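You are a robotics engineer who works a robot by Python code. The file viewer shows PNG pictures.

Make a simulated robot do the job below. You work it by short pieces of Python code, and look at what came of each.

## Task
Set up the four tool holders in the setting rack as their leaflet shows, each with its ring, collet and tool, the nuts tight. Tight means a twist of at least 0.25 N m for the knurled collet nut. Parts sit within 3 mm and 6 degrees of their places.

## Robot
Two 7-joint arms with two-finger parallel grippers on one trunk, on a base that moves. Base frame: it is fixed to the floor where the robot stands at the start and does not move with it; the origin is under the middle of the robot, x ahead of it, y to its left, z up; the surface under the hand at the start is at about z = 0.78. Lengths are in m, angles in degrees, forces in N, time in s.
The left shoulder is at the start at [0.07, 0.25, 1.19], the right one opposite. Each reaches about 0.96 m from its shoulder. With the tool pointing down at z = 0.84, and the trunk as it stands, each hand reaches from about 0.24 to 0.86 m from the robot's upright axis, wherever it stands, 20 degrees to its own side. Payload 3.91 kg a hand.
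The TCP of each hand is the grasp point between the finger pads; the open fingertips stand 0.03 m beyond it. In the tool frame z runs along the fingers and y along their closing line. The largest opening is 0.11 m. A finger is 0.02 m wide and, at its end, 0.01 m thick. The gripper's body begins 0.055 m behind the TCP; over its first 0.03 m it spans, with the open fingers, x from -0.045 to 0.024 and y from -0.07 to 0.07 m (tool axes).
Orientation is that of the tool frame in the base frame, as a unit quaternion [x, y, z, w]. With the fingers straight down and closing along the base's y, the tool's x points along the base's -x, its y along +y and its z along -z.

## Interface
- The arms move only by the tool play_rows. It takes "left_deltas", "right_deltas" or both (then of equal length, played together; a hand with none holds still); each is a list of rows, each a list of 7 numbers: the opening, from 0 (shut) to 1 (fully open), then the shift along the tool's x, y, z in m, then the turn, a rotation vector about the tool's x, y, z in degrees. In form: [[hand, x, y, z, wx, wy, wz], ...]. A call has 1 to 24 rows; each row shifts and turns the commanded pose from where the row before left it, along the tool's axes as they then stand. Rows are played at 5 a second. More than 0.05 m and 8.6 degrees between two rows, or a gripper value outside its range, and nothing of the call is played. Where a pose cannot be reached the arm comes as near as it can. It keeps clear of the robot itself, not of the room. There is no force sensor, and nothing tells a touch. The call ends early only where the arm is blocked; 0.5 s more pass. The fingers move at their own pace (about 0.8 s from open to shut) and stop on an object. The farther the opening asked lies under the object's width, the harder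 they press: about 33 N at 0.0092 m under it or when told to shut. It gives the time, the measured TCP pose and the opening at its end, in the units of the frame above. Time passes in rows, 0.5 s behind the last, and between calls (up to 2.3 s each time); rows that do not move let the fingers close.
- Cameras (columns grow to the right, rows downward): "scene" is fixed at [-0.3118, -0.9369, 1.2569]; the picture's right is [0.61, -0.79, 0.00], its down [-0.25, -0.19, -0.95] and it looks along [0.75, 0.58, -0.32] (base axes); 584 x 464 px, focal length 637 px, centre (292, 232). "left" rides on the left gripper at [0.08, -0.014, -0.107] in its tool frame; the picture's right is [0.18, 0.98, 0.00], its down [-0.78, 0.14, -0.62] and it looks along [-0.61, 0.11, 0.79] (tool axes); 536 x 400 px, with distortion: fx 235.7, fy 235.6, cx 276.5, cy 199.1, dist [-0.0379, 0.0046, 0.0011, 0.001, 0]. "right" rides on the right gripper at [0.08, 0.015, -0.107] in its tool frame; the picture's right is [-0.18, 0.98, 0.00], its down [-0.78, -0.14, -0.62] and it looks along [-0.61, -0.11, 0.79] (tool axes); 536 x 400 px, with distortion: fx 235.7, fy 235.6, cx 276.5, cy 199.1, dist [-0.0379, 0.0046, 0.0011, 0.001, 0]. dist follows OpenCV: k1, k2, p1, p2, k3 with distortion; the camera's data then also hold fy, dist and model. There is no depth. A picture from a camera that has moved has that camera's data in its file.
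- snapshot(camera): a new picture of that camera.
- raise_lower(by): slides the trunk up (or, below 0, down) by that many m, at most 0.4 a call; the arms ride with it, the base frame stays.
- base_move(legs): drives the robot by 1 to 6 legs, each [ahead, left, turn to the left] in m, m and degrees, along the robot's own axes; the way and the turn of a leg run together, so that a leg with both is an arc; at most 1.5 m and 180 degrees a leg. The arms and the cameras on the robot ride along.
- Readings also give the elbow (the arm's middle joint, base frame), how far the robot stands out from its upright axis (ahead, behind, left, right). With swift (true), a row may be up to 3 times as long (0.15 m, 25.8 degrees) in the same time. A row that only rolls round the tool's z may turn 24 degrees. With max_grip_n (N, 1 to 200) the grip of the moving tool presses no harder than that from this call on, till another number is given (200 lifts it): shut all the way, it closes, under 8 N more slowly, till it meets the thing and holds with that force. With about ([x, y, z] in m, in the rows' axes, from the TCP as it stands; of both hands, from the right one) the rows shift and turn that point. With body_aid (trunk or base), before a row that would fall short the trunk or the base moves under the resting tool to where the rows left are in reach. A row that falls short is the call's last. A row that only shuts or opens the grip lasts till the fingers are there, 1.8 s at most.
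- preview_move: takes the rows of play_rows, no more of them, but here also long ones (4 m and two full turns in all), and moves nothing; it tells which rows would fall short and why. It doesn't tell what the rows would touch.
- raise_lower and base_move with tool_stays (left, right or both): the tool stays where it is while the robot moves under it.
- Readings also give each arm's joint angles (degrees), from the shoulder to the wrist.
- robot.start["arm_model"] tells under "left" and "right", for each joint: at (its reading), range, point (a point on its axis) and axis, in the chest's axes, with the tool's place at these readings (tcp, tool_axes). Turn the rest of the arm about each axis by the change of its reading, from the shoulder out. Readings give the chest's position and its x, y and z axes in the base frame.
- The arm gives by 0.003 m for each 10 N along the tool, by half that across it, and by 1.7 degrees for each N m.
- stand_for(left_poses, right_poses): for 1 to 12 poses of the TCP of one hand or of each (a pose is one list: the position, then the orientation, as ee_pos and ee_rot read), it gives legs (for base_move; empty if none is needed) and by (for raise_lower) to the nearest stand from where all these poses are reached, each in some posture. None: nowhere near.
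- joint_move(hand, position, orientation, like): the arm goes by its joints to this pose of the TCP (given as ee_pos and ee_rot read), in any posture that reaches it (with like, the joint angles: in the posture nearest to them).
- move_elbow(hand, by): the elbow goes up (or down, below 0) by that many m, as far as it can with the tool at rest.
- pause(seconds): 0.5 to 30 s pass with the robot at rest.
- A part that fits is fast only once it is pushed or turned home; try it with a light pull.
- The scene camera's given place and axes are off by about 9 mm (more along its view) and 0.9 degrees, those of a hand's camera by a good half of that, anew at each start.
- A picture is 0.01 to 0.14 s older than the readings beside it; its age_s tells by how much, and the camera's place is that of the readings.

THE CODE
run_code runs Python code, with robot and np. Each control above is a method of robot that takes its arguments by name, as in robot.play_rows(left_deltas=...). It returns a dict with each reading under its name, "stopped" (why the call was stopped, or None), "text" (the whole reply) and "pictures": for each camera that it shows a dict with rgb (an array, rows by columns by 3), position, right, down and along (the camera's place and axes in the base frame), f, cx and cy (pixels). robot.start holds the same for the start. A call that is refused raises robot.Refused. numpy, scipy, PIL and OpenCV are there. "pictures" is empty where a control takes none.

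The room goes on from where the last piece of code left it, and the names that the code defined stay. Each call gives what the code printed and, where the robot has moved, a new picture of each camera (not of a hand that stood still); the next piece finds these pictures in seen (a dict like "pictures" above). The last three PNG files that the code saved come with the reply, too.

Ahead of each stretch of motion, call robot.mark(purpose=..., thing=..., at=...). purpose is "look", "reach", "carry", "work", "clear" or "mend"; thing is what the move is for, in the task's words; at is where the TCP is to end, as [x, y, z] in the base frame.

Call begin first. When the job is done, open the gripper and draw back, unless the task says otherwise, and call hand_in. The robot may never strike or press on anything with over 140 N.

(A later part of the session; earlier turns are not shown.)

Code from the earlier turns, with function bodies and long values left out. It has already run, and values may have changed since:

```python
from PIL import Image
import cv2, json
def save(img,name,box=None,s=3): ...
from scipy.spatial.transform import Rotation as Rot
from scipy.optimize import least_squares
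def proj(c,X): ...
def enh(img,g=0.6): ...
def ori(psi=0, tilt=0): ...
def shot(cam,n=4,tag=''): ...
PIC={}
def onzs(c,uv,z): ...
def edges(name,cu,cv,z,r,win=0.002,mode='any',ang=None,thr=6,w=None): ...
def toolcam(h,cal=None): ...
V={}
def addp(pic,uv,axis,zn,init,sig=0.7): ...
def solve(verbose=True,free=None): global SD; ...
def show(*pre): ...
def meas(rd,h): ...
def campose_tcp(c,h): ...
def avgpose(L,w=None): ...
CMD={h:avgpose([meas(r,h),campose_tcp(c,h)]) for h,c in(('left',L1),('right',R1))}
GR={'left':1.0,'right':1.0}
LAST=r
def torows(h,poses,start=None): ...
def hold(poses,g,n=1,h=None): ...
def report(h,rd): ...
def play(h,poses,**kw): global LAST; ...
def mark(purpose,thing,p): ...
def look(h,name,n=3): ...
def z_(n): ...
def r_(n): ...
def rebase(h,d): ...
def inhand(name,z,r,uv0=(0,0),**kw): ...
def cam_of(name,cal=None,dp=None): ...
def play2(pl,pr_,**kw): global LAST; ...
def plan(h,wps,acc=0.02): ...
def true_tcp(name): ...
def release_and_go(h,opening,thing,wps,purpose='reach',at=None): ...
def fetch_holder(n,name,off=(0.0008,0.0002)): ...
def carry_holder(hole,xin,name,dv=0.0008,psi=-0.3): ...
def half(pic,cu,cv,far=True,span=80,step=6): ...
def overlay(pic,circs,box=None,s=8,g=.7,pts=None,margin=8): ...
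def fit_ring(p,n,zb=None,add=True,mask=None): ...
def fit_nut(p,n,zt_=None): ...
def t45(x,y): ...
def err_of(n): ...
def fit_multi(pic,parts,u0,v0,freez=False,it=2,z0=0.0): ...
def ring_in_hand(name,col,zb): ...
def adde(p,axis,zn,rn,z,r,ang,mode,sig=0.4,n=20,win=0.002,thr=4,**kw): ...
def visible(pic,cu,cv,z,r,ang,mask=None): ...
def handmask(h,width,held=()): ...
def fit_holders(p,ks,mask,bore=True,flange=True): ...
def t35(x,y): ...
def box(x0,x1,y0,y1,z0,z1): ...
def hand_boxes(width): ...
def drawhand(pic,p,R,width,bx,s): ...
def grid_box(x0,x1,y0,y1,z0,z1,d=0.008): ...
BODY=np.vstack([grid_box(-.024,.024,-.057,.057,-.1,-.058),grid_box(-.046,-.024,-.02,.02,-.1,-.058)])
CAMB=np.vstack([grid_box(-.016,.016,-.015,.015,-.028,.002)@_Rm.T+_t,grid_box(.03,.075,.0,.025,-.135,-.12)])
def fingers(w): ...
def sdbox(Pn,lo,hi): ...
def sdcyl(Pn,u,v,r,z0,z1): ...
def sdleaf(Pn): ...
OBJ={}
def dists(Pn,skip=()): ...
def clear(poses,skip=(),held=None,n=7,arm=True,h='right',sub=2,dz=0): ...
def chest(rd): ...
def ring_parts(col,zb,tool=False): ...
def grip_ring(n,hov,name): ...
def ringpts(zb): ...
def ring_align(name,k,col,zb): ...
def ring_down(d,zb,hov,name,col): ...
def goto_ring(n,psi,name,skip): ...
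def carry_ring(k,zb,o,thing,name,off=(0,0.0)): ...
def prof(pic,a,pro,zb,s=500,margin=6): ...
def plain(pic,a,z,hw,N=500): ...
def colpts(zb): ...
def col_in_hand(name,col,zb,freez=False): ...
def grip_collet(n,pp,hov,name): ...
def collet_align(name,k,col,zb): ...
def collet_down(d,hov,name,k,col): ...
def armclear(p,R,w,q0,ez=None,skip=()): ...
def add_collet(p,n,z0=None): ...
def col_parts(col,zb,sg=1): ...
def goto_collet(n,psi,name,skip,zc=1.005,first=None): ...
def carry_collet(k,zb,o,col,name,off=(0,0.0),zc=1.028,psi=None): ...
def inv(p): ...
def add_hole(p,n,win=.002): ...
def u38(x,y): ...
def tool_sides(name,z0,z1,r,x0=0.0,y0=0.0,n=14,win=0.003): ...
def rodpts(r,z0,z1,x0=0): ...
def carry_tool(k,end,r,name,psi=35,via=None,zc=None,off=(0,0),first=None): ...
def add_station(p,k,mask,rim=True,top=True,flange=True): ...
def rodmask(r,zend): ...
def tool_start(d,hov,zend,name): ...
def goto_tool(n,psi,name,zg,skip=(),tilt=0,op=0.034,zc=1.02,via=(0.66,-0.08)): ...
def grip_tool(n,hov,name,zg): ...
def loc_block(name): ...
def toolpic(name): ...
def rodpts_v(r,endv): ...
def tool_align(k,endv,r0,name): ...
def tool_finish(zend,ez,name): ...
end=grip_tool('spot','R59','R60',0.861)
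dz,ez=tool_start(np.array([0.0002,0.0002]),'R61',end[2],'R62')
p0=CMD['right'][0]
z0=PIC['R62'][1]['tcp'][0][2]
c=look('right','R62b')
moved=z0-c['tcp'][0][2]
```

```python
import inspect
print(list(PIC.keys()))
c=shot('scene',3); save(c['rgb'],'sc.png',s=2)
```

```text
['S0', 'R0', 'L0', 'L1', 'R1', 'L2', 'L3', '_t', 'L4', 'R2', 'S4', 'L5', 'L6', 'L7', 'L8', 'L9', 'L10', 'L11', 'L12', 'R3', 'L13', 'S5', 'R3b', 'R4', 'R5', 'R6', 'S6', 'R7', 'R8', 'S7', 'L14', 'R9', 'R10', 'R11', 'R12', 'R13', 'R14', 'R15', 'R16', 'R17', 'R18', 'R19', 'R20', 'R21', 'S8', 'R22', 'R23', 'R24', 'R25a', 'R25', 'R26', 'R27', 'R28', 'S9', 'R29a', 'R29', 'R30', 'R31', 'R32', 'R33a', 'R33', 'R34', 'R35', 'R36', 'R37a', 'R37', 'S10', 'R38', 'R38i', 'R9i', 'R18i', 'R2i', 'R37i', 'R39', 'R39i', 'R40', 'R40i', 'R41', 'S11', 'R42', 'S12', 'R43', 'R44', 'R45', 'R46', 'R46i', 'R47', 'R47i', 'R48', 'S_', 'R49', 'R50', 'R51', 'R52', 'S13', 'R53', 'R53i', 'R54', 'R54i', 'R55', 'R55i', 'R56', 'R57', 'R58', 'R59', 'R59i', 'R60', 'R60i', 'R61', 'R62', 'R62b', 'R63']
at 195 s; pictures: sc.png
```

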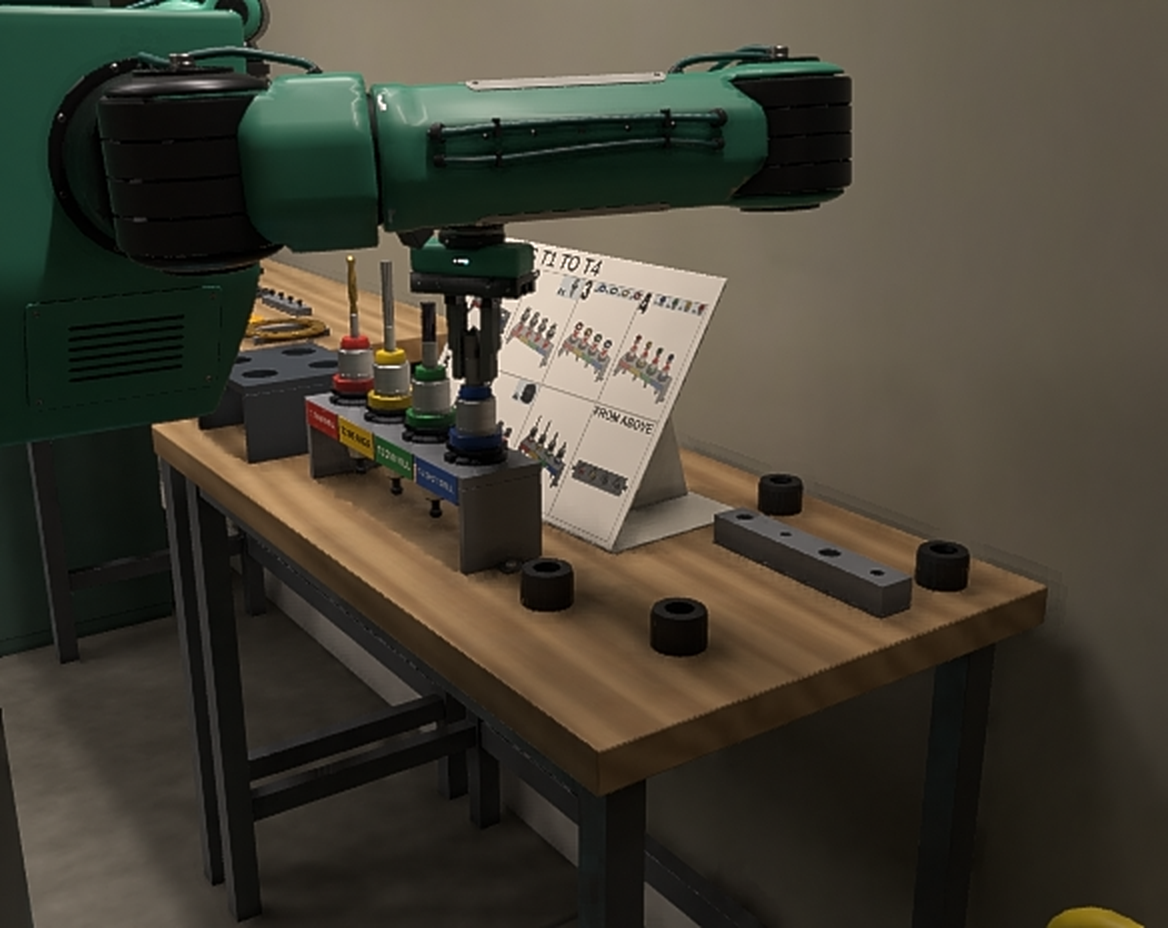

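```python
# find stored pictures that see the leaflet best
def leafpt(v,s): return np.array([0.7025+(0.852-0.7025)*s,v,0.779+(1.0425-0.779)*s])
res=[]
for n in PIC:
    if n=='_t' or n.startswith('S'): continue
    try:
        c=cam_of(n); X=np.array([leafpt(0.2,0.05),leafpt(0.09,0.05),leafpt(0.09,0.45),leafpt(0.2,0.45)])
        d=(X-c['position'])@c['along']
        if d.min()<0.03: continue
        q=proj(c,X)
        if q.min()>0 and q[:,0].max()<536 and q[:,1].max()<400: res.append((cv2.contourArea(q.astype(np.float32)),n))
    except Exception as e: pass
print(sorted(res)[::-1][:12])
def rect(n,v0=.415,v1=-.024,s0=1,s1=0,Wd=1300):
    c=cam_of(n); H=int(Wd*abs(s1-s0)*.303/abs(v1-v0)); vv,ss=np.meshgrid(np.linspace(v0,v1,Wd),np.linspace(s0,s1,H))
    X=np.stack([0.7025+(0.852-0.7025)*ss,vv,0.779+(1.0425-0.779)*ss],-1).reshape(-1,3); q=proj(c,X).reshape(H,Wd,2).astype(np.float32)
    return cv2.remap(c['rgb'],q[...,0],q[...,1],cv2.INTER_CUBIC)
for i,(a,n) in enumerate(sorted(res)[::-1][:3]): save(rect(n),'lf%d.png'%i,s=1)
```

```text
[(13992.997152210606, 'R12'), (10824.128795494966, 'R17'), (10600.43546107912, 'R16'), (10095.312277556863, 'L12'), (9629.480764005915, 'R11'), (9615.565921564354, 'L10'), (8883.539420436544, 'R45'), (8873.72704675114, 'R44'), (8802.768529677414, 'L8'), (8340.270761563443, 'R18i'), (8318.952261197846, 'R18'), (8114.798796372255, 'R58')]
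at 195 s; pictures: lf0.png, lf1.png, lf2.png
```

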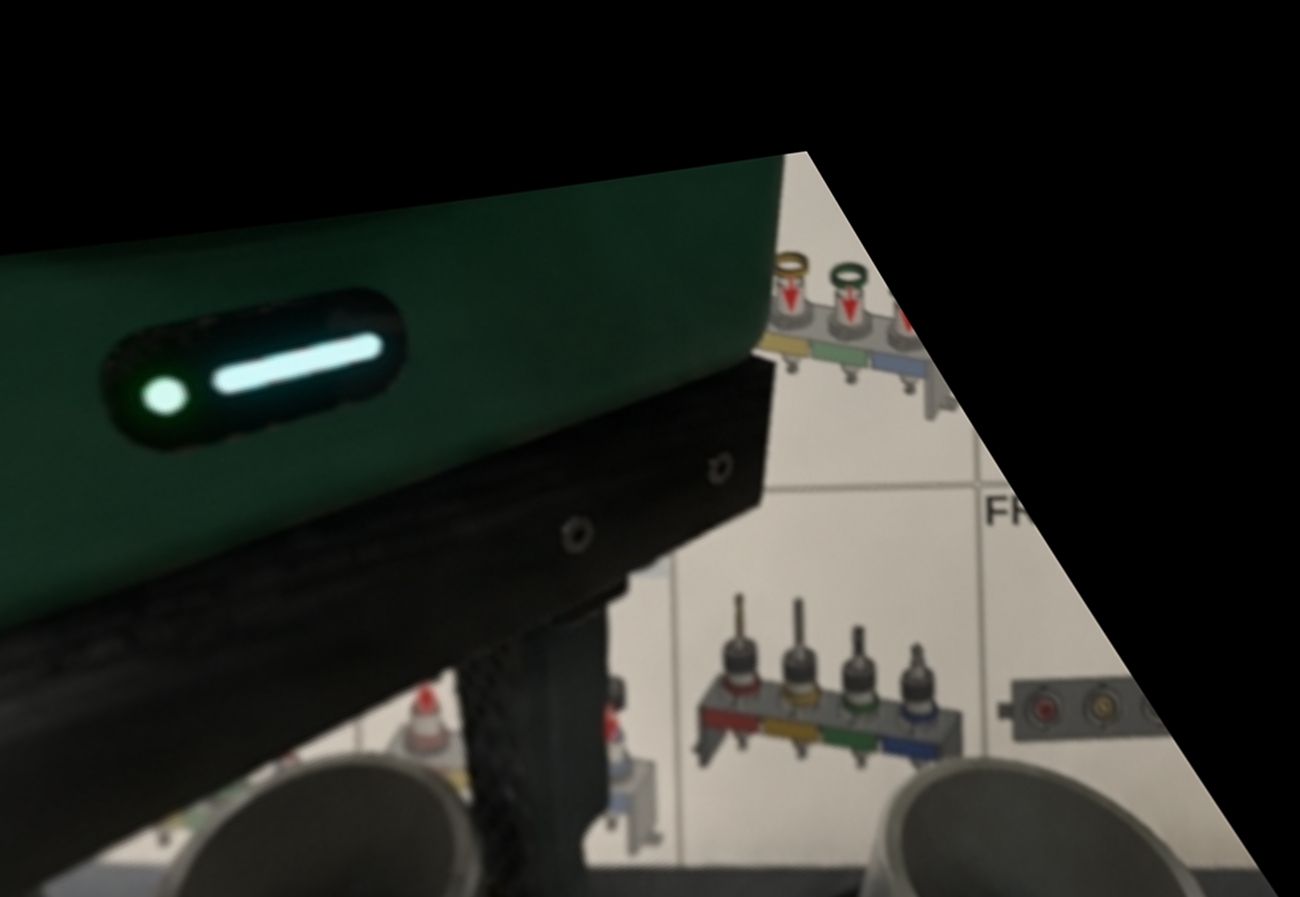

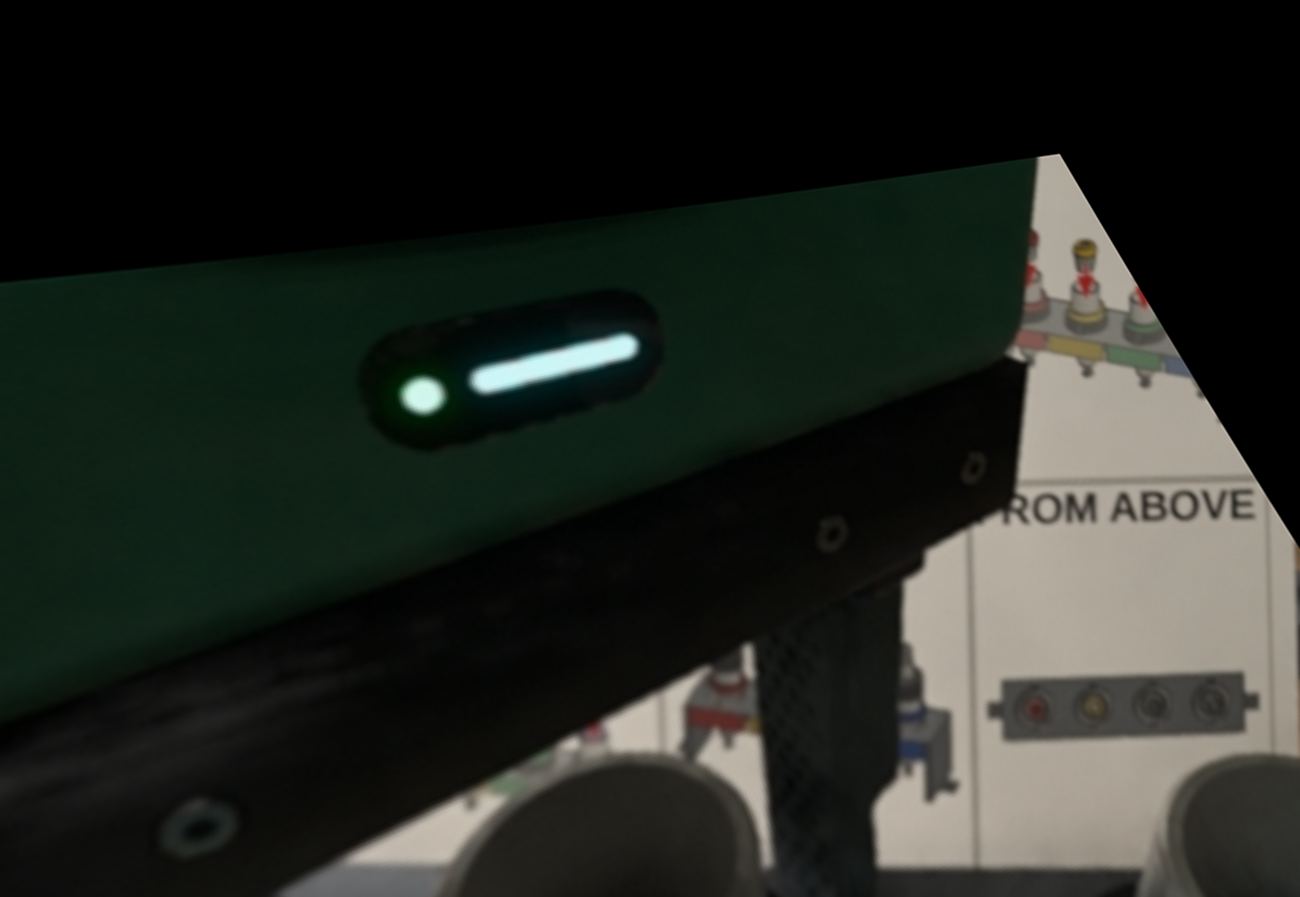

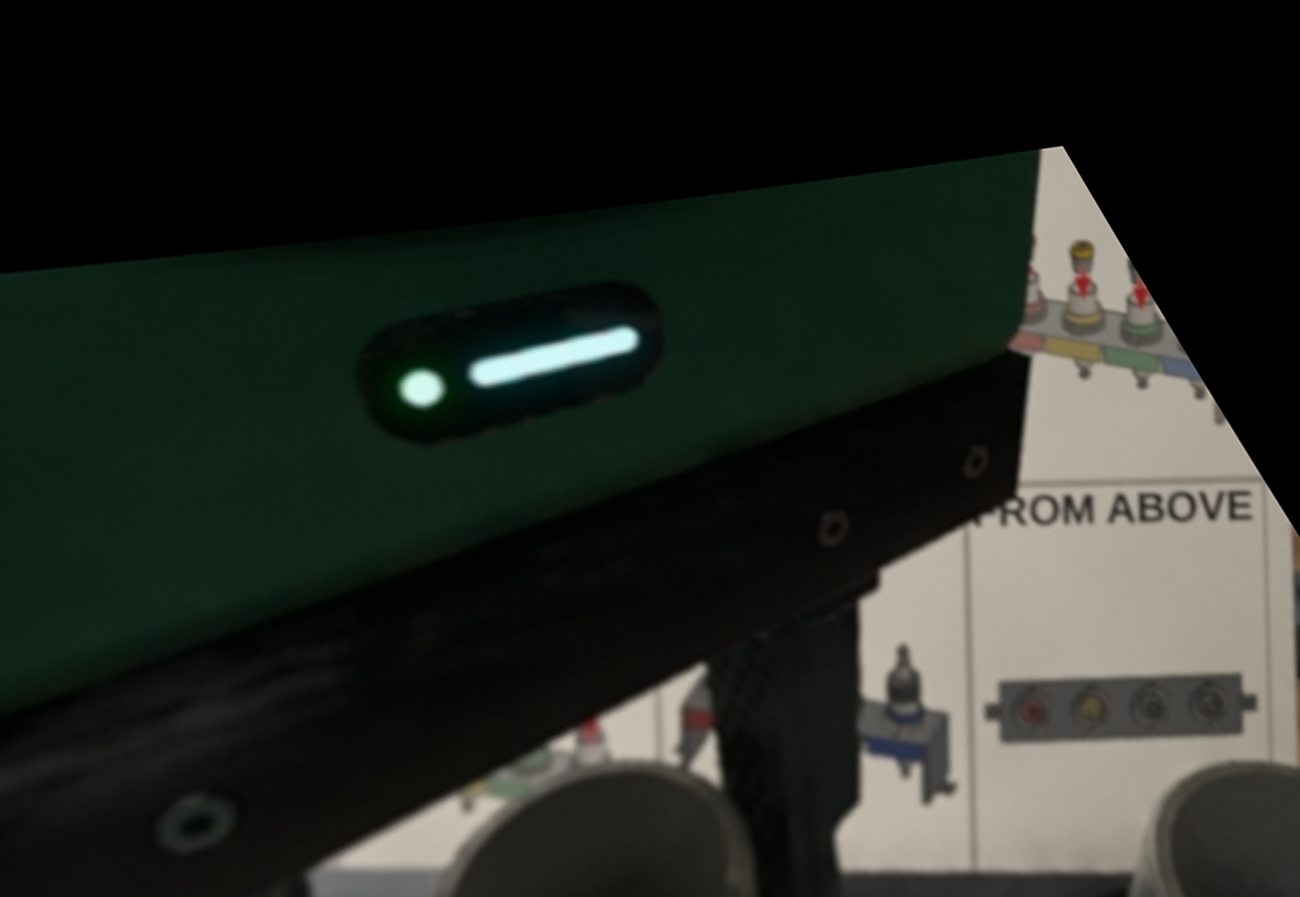

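```python
ims=[]
for a,n in sorted(res)[::-1][3:33]:
    im=rect(n,v0=.415,v1=.08,s0=.5,s1=0,Wd=400).copy(); cv2.putText(im,n,(4,14),0,.5,(255,255,0)); ims.append(im)
while len(ims)%4: ims.append(np.zeros_like(ims[0]))
save(np.vstack([np.hstack(ims[i:i+4]) for i in range(0,len(ims),4)]),'lf0.png',s=1)
```

```text
at 195 s; pictures: lf0.png
```

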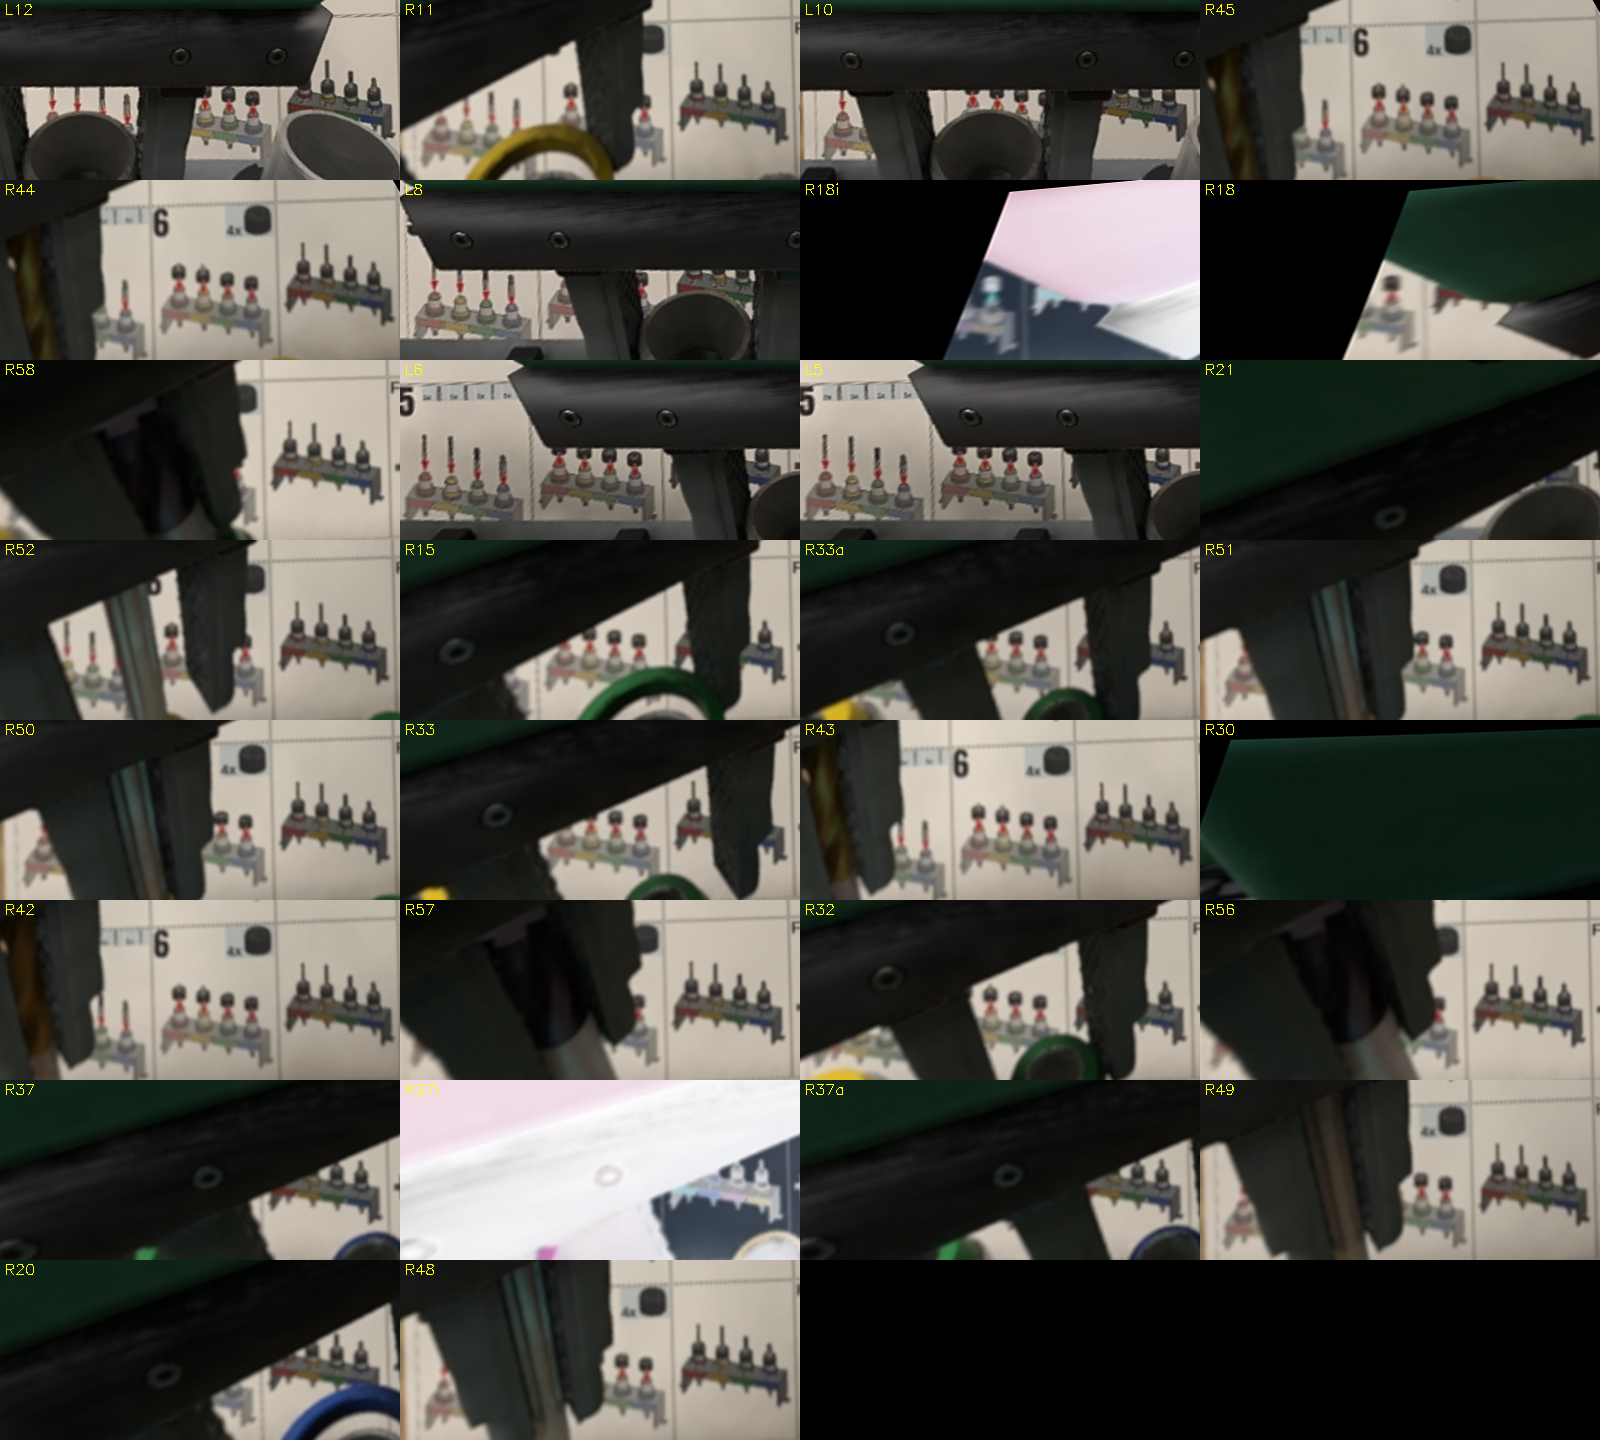

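```python
OBJ['T4']=(*V['a_h4'],.0105,.93,1.009)
p0,R0=CMD['right']; a=V['a_nutA']
sv=(CMD['right'],GR['right']); GR['right']=0.045/.11
ps=plan('right',[dict(p=p0+R0@[0.045,0,-0.018],g=.05,v=.025,b=.02),dict(p=[a[0]-.01,a[1]+.01,.97],R=ori(90),g=.07,b=.05),dict(p=[a[0],a[1],.89],R=ori(140),g=.072,b=.01),dict(p=[a[0],a[1],.852],v=.02)])
print(len(ps)); clear(ps,n=8)
CMD['right'],GR['right']=sv
print(robot.preview_move(right_deltas=torows('right',ps))['text'])
print({k:v for k,v in V.items() if 'nut' in k}, z_('nut'),z_('tab'),r_('nutT'),r_('nutO'))
```

```text
19
fing-T4 12 (row 0); fing-C4 13 (row 0); fing-nutA 14 (row 18); fing-H4 22 (row 0); body-T4 42 (row 0); body-T3 43 (row 0); fing-table 43 (row 18); fing-rack 47 (row 17)
end joints [  83.   45. -109.  129.   70.  -75.  -52.] elbow [ 0.55 -0.44  1.15]
every row is in reach
{'a_nutA': array([ 0.5844, -0.0818]), 'z_nut': array([0.8131]), 'a_nutB': array([ 0.6265, -0.2218]), 'a_nutC': array([ 0.9179, -0.2613]), 'a_nutD': array([ 0.9367, -0.019 ]), 'r_nutT': array([0.023]), 'r_nutO': array([0.0247])} 0.8130717032816378 0.7807279571438169 0.022981828995214806 0.024656972049752198
at 195 s; pictures: scene
```

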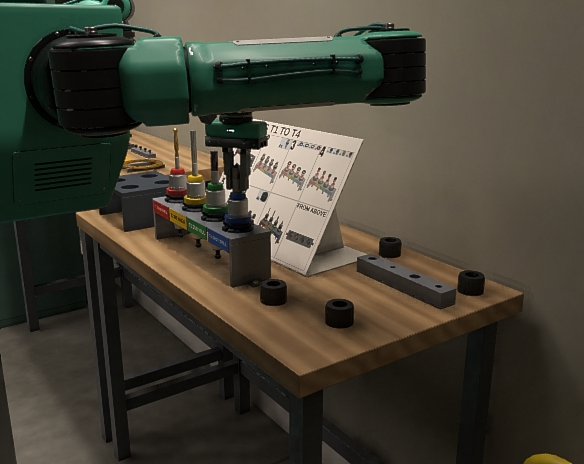

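```python
mark('clear','spot drill',p0+R0@[0.045,0,-0.018])
play('right',hold([],.045,1,'right'))
mark('reach','collet nut',[a[0],a[1],.818])
ps=plan('right',[dict(p=p0+R0@[0.045,0,-0.018],g=.05,v=.025,b=.02),dict(p=[a[0]-.01,a[1]+.01,.97],R=ori(90),g=.07,b=.05),dict(p=[a[0],a[1],.89],R=ori(140),g=.072,b=.01),dict(p=[a[0],a[1],.852],v=.02)])
play('right',ps)
look('right','R64',3)
save(overlay('R64',[(*a,z_('nut'),.023),(*a,z_('nut'),.013),(*a,z_('tab'),.0247)],s=700,margin=25,g=.5),'a.png',s=1)
```

```text
right t 195.2 at [0.5981 0.0657 0.9868] err mm [ 1.2  2.2 -3.2] deg [-0.2   0.15  0.16] width 0.0454 q [92.6, 22.9, -94.6, 122.1, 90.2, -85.8, 64.2] elbow [ 0.63 -0.3   1.21] 
right t 199.4 at [ 0.5849 -0.0801  0.8493] err mm [ 0.5  1.7 -2.7] deg [0.04 0.22 0.03] width 0.0716 q [84.4, 44.8, -110.3, 129.7, 70.9, -74.2, -51.5] elbow [ 0.55 -0.44  1.15] 
R64 camera-derived TCP minus command, mm [ 1.6  2.3 -1.9] [0.03 0.09 0.07]
at 199 s; pictures: scene, right, a.png
```

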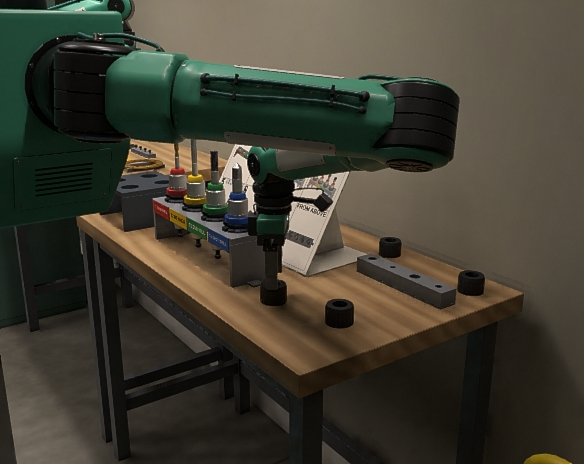

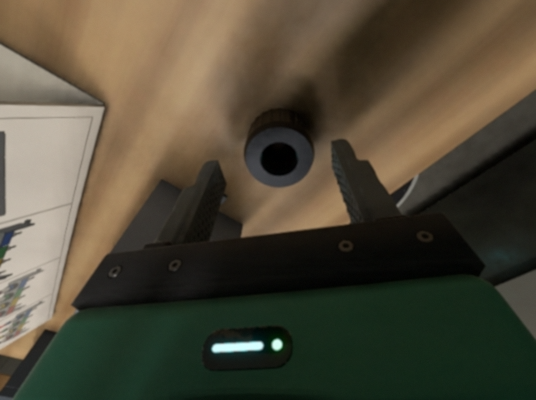

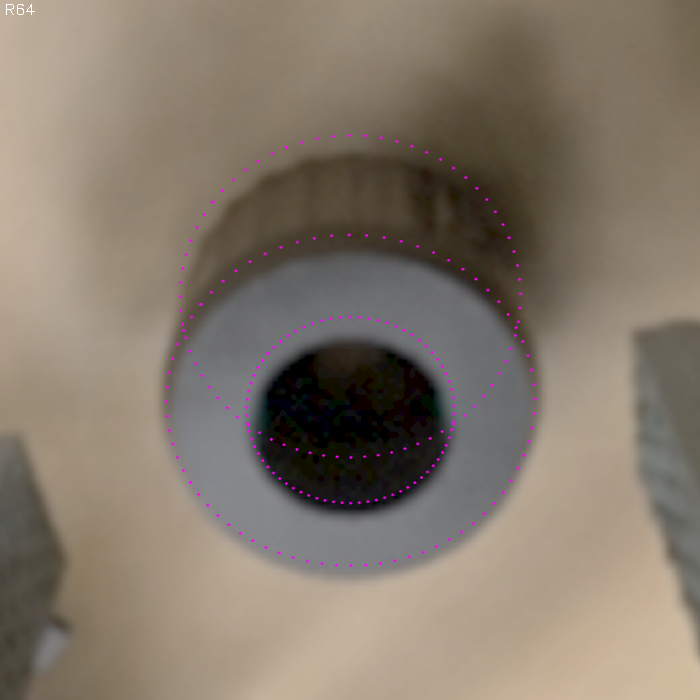

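```python
c=cam_of('R64'); 
def circfit(P):
    s=least_squares(lambda x:(np.linalg.norm(P[:,:2]-x[:2],axis=1)-x[2])*1000,[*P[:,:2].mean(0),.015],loss='cauchy',f_scale=.3,x_scale=1e-3); return s.x,np.std(s.fun)
u0=np.array(a)+R0[:2,0]*0; u0=np.array(a)-ori(140)[:2,0]*.002
for it in range(2):
    e1=edges('R64',*u0,z_('nut'),.012,win=.003,mode='rise',ang=np.arange(0,360,6),thr=3); x1,s1=circfit(onzs(c,e1,z_('nut'))); u0=x1[:2]
print(x1,s1,len(e1))
e2=edges('R64',*u0,z_('nut'),.023,win=.003,mode='rise',ang=half('R64',*u0,far=True,span=60,step=5),thr=3)
e3=edges('R64',*u0,z_('nut'),.0225,win=.002,mode='fall',ang=half('R64',*u0,far=False,span=70,step=5),thr=3)
for e in(e2,e3): print(len(e),np.linalg.norm(onzs(c,e,z_('nut'))[:,:2]-u0,axis=1).round(4))
p,R=true_tcp('R64'); print('tcp',p,'nut in tool',R.T@(np.r_[u0,z_('nut')]-p))
save(overlay('R64',[(*u0,z_('nut'),.0225),(*u0,z_('nut'),x1[2]),(*u0,z_('tab'),.0247),(*u0,z_('nut')-.002,.0247)],s=700,margin=10,g=.5,pts=np.vstack([e1,e2,e3])),'a.png',s=1)
```

```text
[ 0.5828 -0.08    0.0127] 0.15273545605126068 60
25 [0.0227 0.0228 0.0228 0.0228 0.0228 0.0229 0.0229 0.0228 0.0229 0.0229 0.0229 0.0229 0.0229 0.0228 0.0228 0.0228 0.0228 0.0229 0.0227 0.0228 0.0228
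 0.0228 0.0228 0.0227 0.0228]
29 [0.0229 0.023  0.0231 0.0232 0.0231 0.0233 0.0232 0.0232 0.0231 0.0231 0.0231 0.023  0.023  0.0232 0.0232 0.0232 0.0229 0.0231 0.0231 0.0229 0.023
 0.023  0.0229 0.0231 0.023  0.0229 0.023  0.023  0.0229]
tcp [ 0.5855 -0.0798  0.8497] nut in tool [-0.0019  0.0018  0.0366]
at 199 s; pictures: a.png
```

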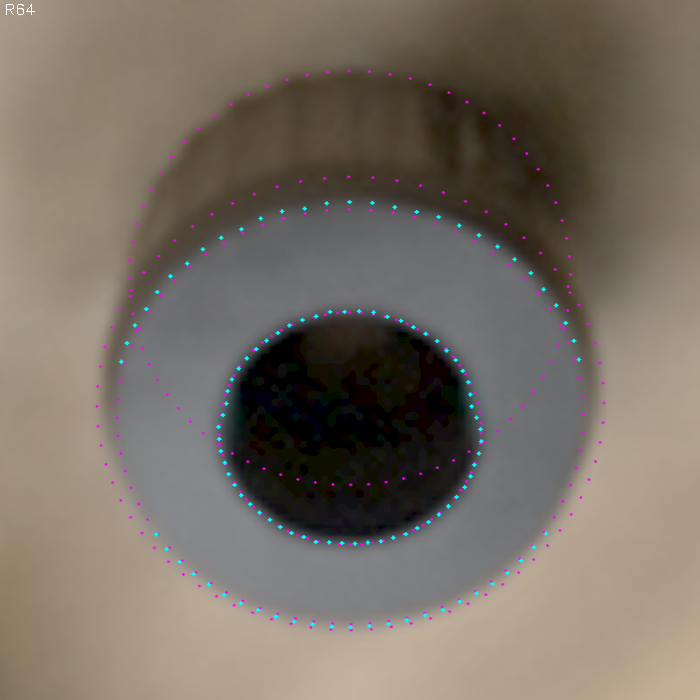

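```python
def nut_in_tool(name,guess,tilt=0,show=None,zfree=True,angs=None):
    """top face of a nut in the tool frame (axes turned so that the nut's axis is z); returns x,y,z of top centre (tool frame)"""
    h,c=PIC[name]; tc=toolcam(h); tc['rgb']=c['rgb']
    Q=Rot.from_euler('y',tilt,degrees=True).as_matrix()      # nut axes in the tool frame
    for k in('position','right','down','along'): tc[k]=Q.T@tc[k]
    PIC['_t']=('_tool',tc); x=Q.T@np.array(guess,float)
    for it in range(3):
        w=.003 if it==0 else .0015
        e1=edges('_t',x[0],x[1],x[2],.0127,win=w,mode='rise',ang=np.arange(0,360,6) if angs is None else angs,thr=3)
        e3=edges('_t',x[0],x[1],x[2],.023,win=min(w,.002),mode='fall',ang=np.arange(-50,51,5),thr=2)
        def f(y): return np.r_[(np.linalg.norm(onzs(tc,e1,y[2])[:,:2]-y[:2],axis=1)-.0127)*1000,((np.linalg.norm(onzs(tc,e3,y[2])[:,:2]-y[:2],axis=1)-.0231)*500 if len(e3) else []),(y[2]-(Q.T@guess)[2])*(300 if zfree else 1e5)]
        s=least_squares(f,x,loss='cauchy',f_scale=.3,x_scale=1e-3); x=s.x
    if show: save(overlay('_t',[(*x,.0127),(*x,.0231),(x[0],x[1],x[2]+.032,.0247)],s=700,margin=15,g=.5,pts=np.vstack([e1,e3])),show,s=1)
    print(name,'nut top centre in tool frame mm',(Q@x*1000).round(2),len(e1),len(e3),'rms',np.std(s.fun).round(2))
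    return Q@x
nut_in_tool('R64',[-.0019,.0018,.0366])
p,R=CMD['right']; q=p+R@[-.0019,.0021,.0316]
ps=plan('right',[dict(p=p+R@[-.0019,.0021,.008],g=.066,v=.015,b=.004),dict(p=q,v=.012)])
play('right',ps); look('right','R65',3)
nut_in_tool('R65',[0,0,.005],show='a.png')
```

```text
R64 nut top centre in tool frame mm [-2.09  1.79 37.06] 60 21 rms 0.14
right t 200.5 at [ 0.5819 -0.0825  0.8175] err mm [ 0.3 -0.2 -2.9] deg [-0.05  0.36  0.03] width 0.0657 q [80.5, 44.0, -112.4, 127.4, 66.0, -71.9, -51.2] elbow [ 0.55 -0.43  1.13] 
R65 camera-derived TCP minus command, mm [ 1.   0.1 -0.7] [-0.06  0.18  0.06]
R65 nut top centre in tool frame mm [ 0.62 -0.89  5.34] 60 9 rms 0.14
at 200 s; pictures: scene, right, a.png
```

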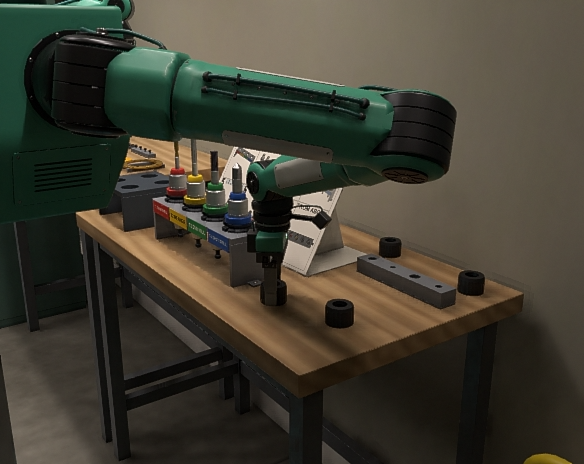

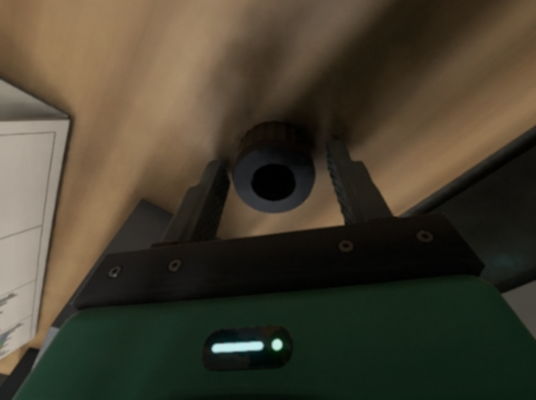

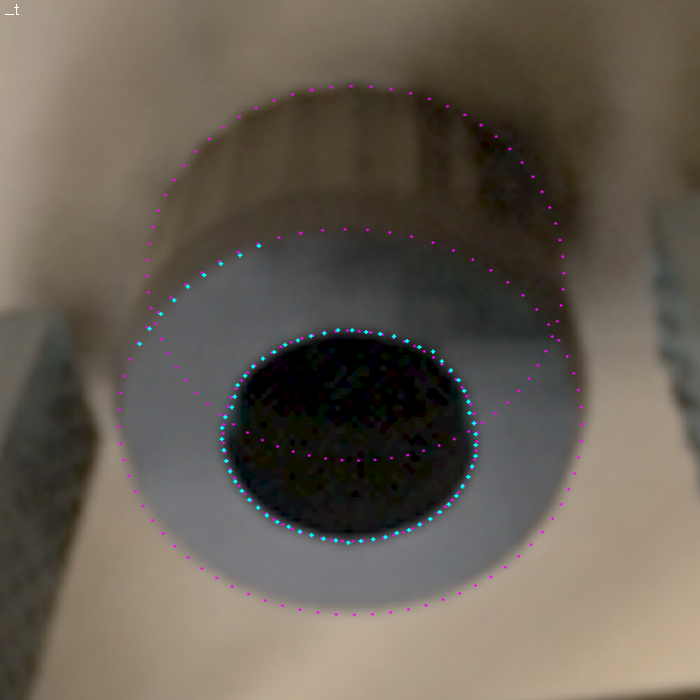

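```python
def nutpts(top,tilt=0):
    Q=Rot.from_euler('y',tilt,degrees=True).as_matrix(); t=np.radians(np.arange(0,360,15))
    return np.array(top)+np.array([[.025*np.cos(b),.025*np.sin(b),z] for b in t for z in(0,.016,.0323)])@Q.T
play('right',hold([],.042,2,'right'))
h4=V['a_h4']; p,R=CMD['right']
ps=plan('right',[dict(p=p+[0,0,.03],v=.025,b=.01),dict(p=[p[0],p[1]+.02,1.07],R=ori(205),b=.06),dict(p=[*h4,1.085],R=ori(250),b=.02),dict(p=[*h4,1.055],R=ori(255),v=.015)])
print(len(ps)); m=clear(ps,skip=('nutA',),held=(.049,nutpts([0,0,.005])),n=8)
print(robot.preview_move(right_deltas=torows('right',ps))['text'])
```

```text
right t 201.2 at [ 0.5816 -0.082   0.817 ] err mm [ 0.   0.2 -3.4] deg [-0.05  0.36  0.03] width 0.0496 q [80.4, 43.9, -112.4, 127.4, 65.9, -71.9, -51.1] elbow [ 0.56 -0.43  1.13] 
19
held-table 12 (row 0); held-T4 17 (row 18); fing-table 19 (row 0); fing-T4 21 (row 18); body-rack 37 (row 0); fing-rack 52 (row 3); body-F4 54 (row 1); held-T3 57 (row 18)
end joints [ 101.   23.  -92.  121.  100.  -87. -157.] elbow [ 0.63 -0.31  1.26]
every row is in reach
at 201 s; pictures: scene, right
```

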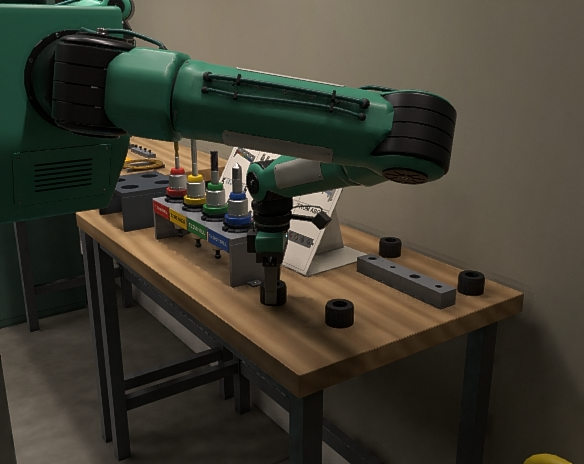

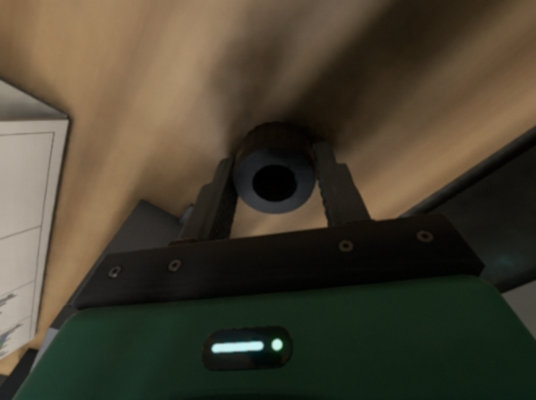

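```python
cp,cR=chest(LAST)
print('CAMB',CAMB.min(0),CAMB.max(0),'BODY',BODY.min(0),BODY.max(0))
for k,zt,sk in((4,.958,('T4','C4','H4')),(3,.969,('T3','C3','H3'))):
  for psi in range(270,-91,-30):
    b,q_,e,J=armclear(np.r_[V['a_h%d'%k],zt],ori(psi),.066,np.array([95,23,-94,122,90,-86,99-psi]),skip=sk)
    print(k,psi,[(n,round(d*1000)) for n,d in b[:3]])
mark('carry','collet nut for T4',[*h4,.965])
play('right',ps); look('right','R66',3)
nut_in_tool('R66',[0,0,.005],show='a.png')
save(overlay('R66',[(*h4,z_('hold'),.02),(*h4,z_('cT'),.0142),(*h4,1.004,.01),(*h4,.905,.028),(*V['a_h3'],z_('cT'),.0142),(*V['a_h3'],z_('hold'),.02)],s=800,margin=15,g=.6),'b.png',s=1)
```

```text
CAMB [ 0.03   -0.0026 -0.1386] [ 0.1117  0.0364 -0.0965] BODY [-0.046 -0.057 -0.1  ] [ 0.024  0.057 -0.058]
4 270 [('fing-F4', 23), ('cam-T3', 33), ('fing-rack', 51)]
4 240 [('fing-F4', 23), ('fing-F3', 43), ('body-T3', 46)]
4 210 [('body-T3', 21), ('fing-F4', 23), ('fing-C3', 28)]
4 180 [('fing-F4', 23), ('fing-C3', 25), ('body-T3', 25)]
4 150 [('body-T3', 21), ('fing-F4', 23), ('fing-C3', 28)]
4 120 [('fing-F4', 23), ('body-T3', 32), ('fing-F3', 43)]
4 90 [('fing-F4', 23), ('body-T3', 36), ('fing-rack', 51)]
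4 60 [('fing-F4', 23), ('body-T3', 32), ('fing-F3', 43)]
4 30 [('body-T3', 21), ('fing-F4', 23), ('fing-C3', 28)]
4 0 [('fing-F4', 23), ('fing-C3', 25), ('body-T3', 25)]
4 -30 [('body-T3', 21), ('fing-F4', 23), ('fing-C3', 28)]
4 -60 [('fing-F4', 23), ('cam-T3', 34), ('fing-F3', 43)]
4 -90 [('fing-F4', 23), ('cam-T3', 33), ('fing-rack', 51)]
3 270 [('cam-T2', 13), ('fing-F3', 34), ('body-T4', 38)]
3 240 [('fing-F3', 34), ('body-T4', 35), ('cam-T2', 43)]
3 210 [('body-T2', 23), ('body-T4', 26), ('fing-H4', 30)]
3 180 [('body-T2', 26), ('fing-H4', 27), ('fing-H2', 27)]
3 150 [('body-T2', 23), ('body-T4', 26), ('fing-H4', 29)]
3 120 [('body-T2', 34), ('fing-F3', 34), ('body-T4', 47)]
3 90 [('fing-F3', 34), ('body-T2', 37), ('cam-T4', 56)]
3 60 [('body-T2', 34), ('fing-F3', 34), ('body-T4', 47)]
3 30 [('body-T2', 23), ('body-T4', 26), ('fing-H4', 30)]
3 0 [('body-T2', 26), ('fing-H4', 27), ('fing-H2', 27)]
3 -30 [('body-T2', 23), ('body-T4', 26), ('fing-H4', 29)]
3 -60 [('cam-T2', 16), ('fing-F3', 34), ('body-T4', 35)]
3 -90 [('cam-T2', 13), ('fing-F3', 34), ('body-T4', 38)]
right t 205.4 at [0.5986 0.0648 1.0547] err mm [ 0.9  1.  -0.3] deg [-0.08  0.08 -0.1 ] width 0.0496 q [100.9, 23.1, -91.6, 121.5, 99.9, -87.0, -156.6] elbow [ 0.63 -0.31  1.26] 
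R66 camera-derived TCP minus command, mm [-0.5  2.1 -2.9] [ 0.03  0.07 -0.08]
R66 nut top centre in tool frame mm [ 0.57 -0.17  3.53] 23 21 rms 0.15
at 205 s; pictures: scene, right, a.png, b.png
```

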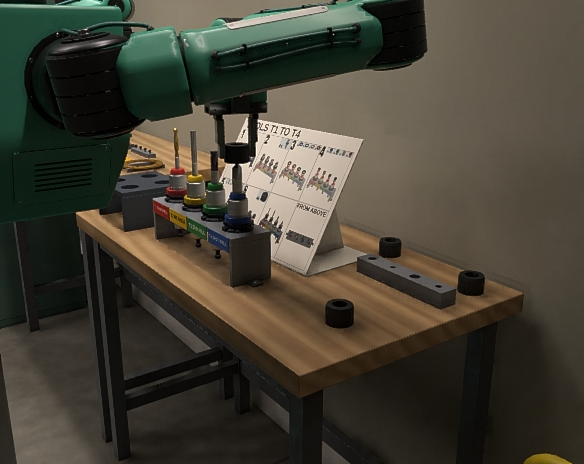

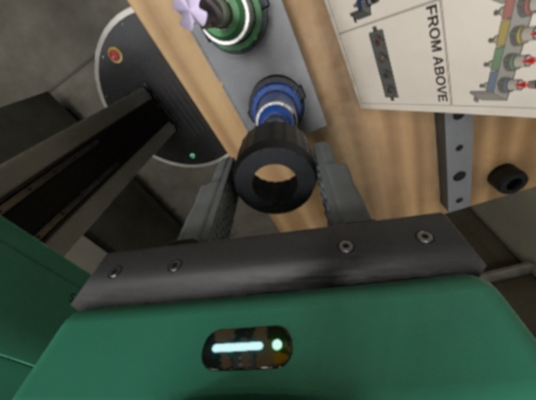

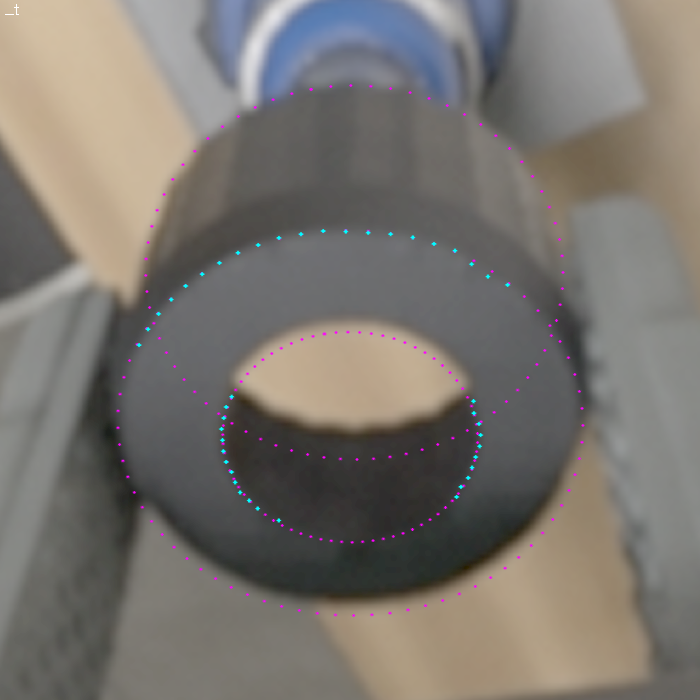

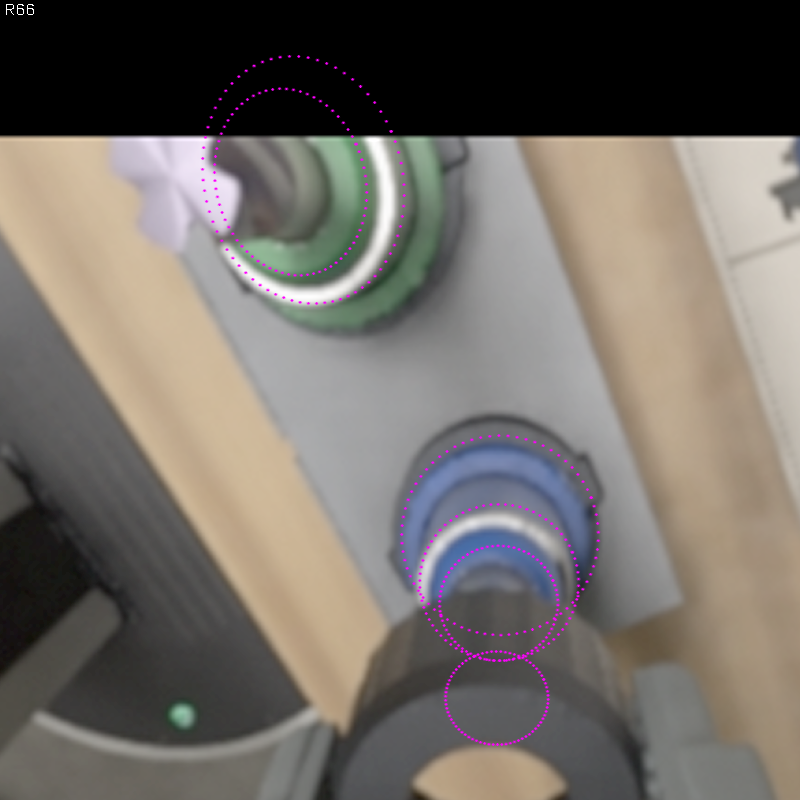

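```python
A_=PIC['R65'][1]['rgb'];B_=PIC['R66'][1]['rgb']; C_=seen['right']['rgb']
def crop(im,box=(215,105,335,225),s=5,g=.5): return enh(cv2.resize(im[box[1]:box[3],box[0]:box[2]],None,fx=s,fy=s,interpolation=cv2.INTER_CUBIC),g).copy()
tc=toolcam('right'); t=np.radians(np.arange(0,360,5))
def drawnut(im,x,box=(215,105,335,225),s=5,tilt=0):
    Q=Rot.from_euler('y',tilt,degrees=True).as_matrix()
    for z,r in((0,.0127),(0,.0231),(.0323,.0247)):
        for q in proj(tc,np.array(x)+np.stack([r*np.cos(t),r*np.sin(t),np.full(len(t),z)],1)@Q.T):
            q=(q-box[:2]+.5)*s-.5; cv2.circle(im,(int(q[0]*16),int(q[1]*16)),12,(255,0,255),-1,cv2.LINE_AA,4)
    return im
save(np.hstack([drawnut(crop(A_),[.00062,-.00089,.00534]),drawnut(crop(B_),[.00062,-.0002,.00534])]),'a.png',s=1.3)
m=handmask('right',.0496,held=[dict(x=.0006,y=0,prof=[(.004,.0255),(.038,.0255)])])
E=add_station('R66',4,m,top=False)
a3=V['a_h3']; ang=half('R66',*a3,far=True,span=70,step=6)
E3=adde('R66','h3','hold','rim2',0,.0183,np.arange(-120,30,6),'ridge',sig=.6,n=14,thr=12)
solve(free=['dp_R66'],verbose=False); err_of('R66')
save(overlay('R66',[(*h4,z_('hold'),.0183),(*h4,z_('cT'),.0142),(*h4,z_('flB'),.0317),(*a3,z_('hold'),.0183)],s=800,margin=15,g=.6,pts=np.vstack([E,E3])),'b.png',s=1)
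```

```text
R66 true [0.5989 0.0658 1.0523] err [ 1.2  2.1 -2.7] [ 0.06 -0.01 -0.1 ]
at 205 s; pictures: a.png, b.png
```

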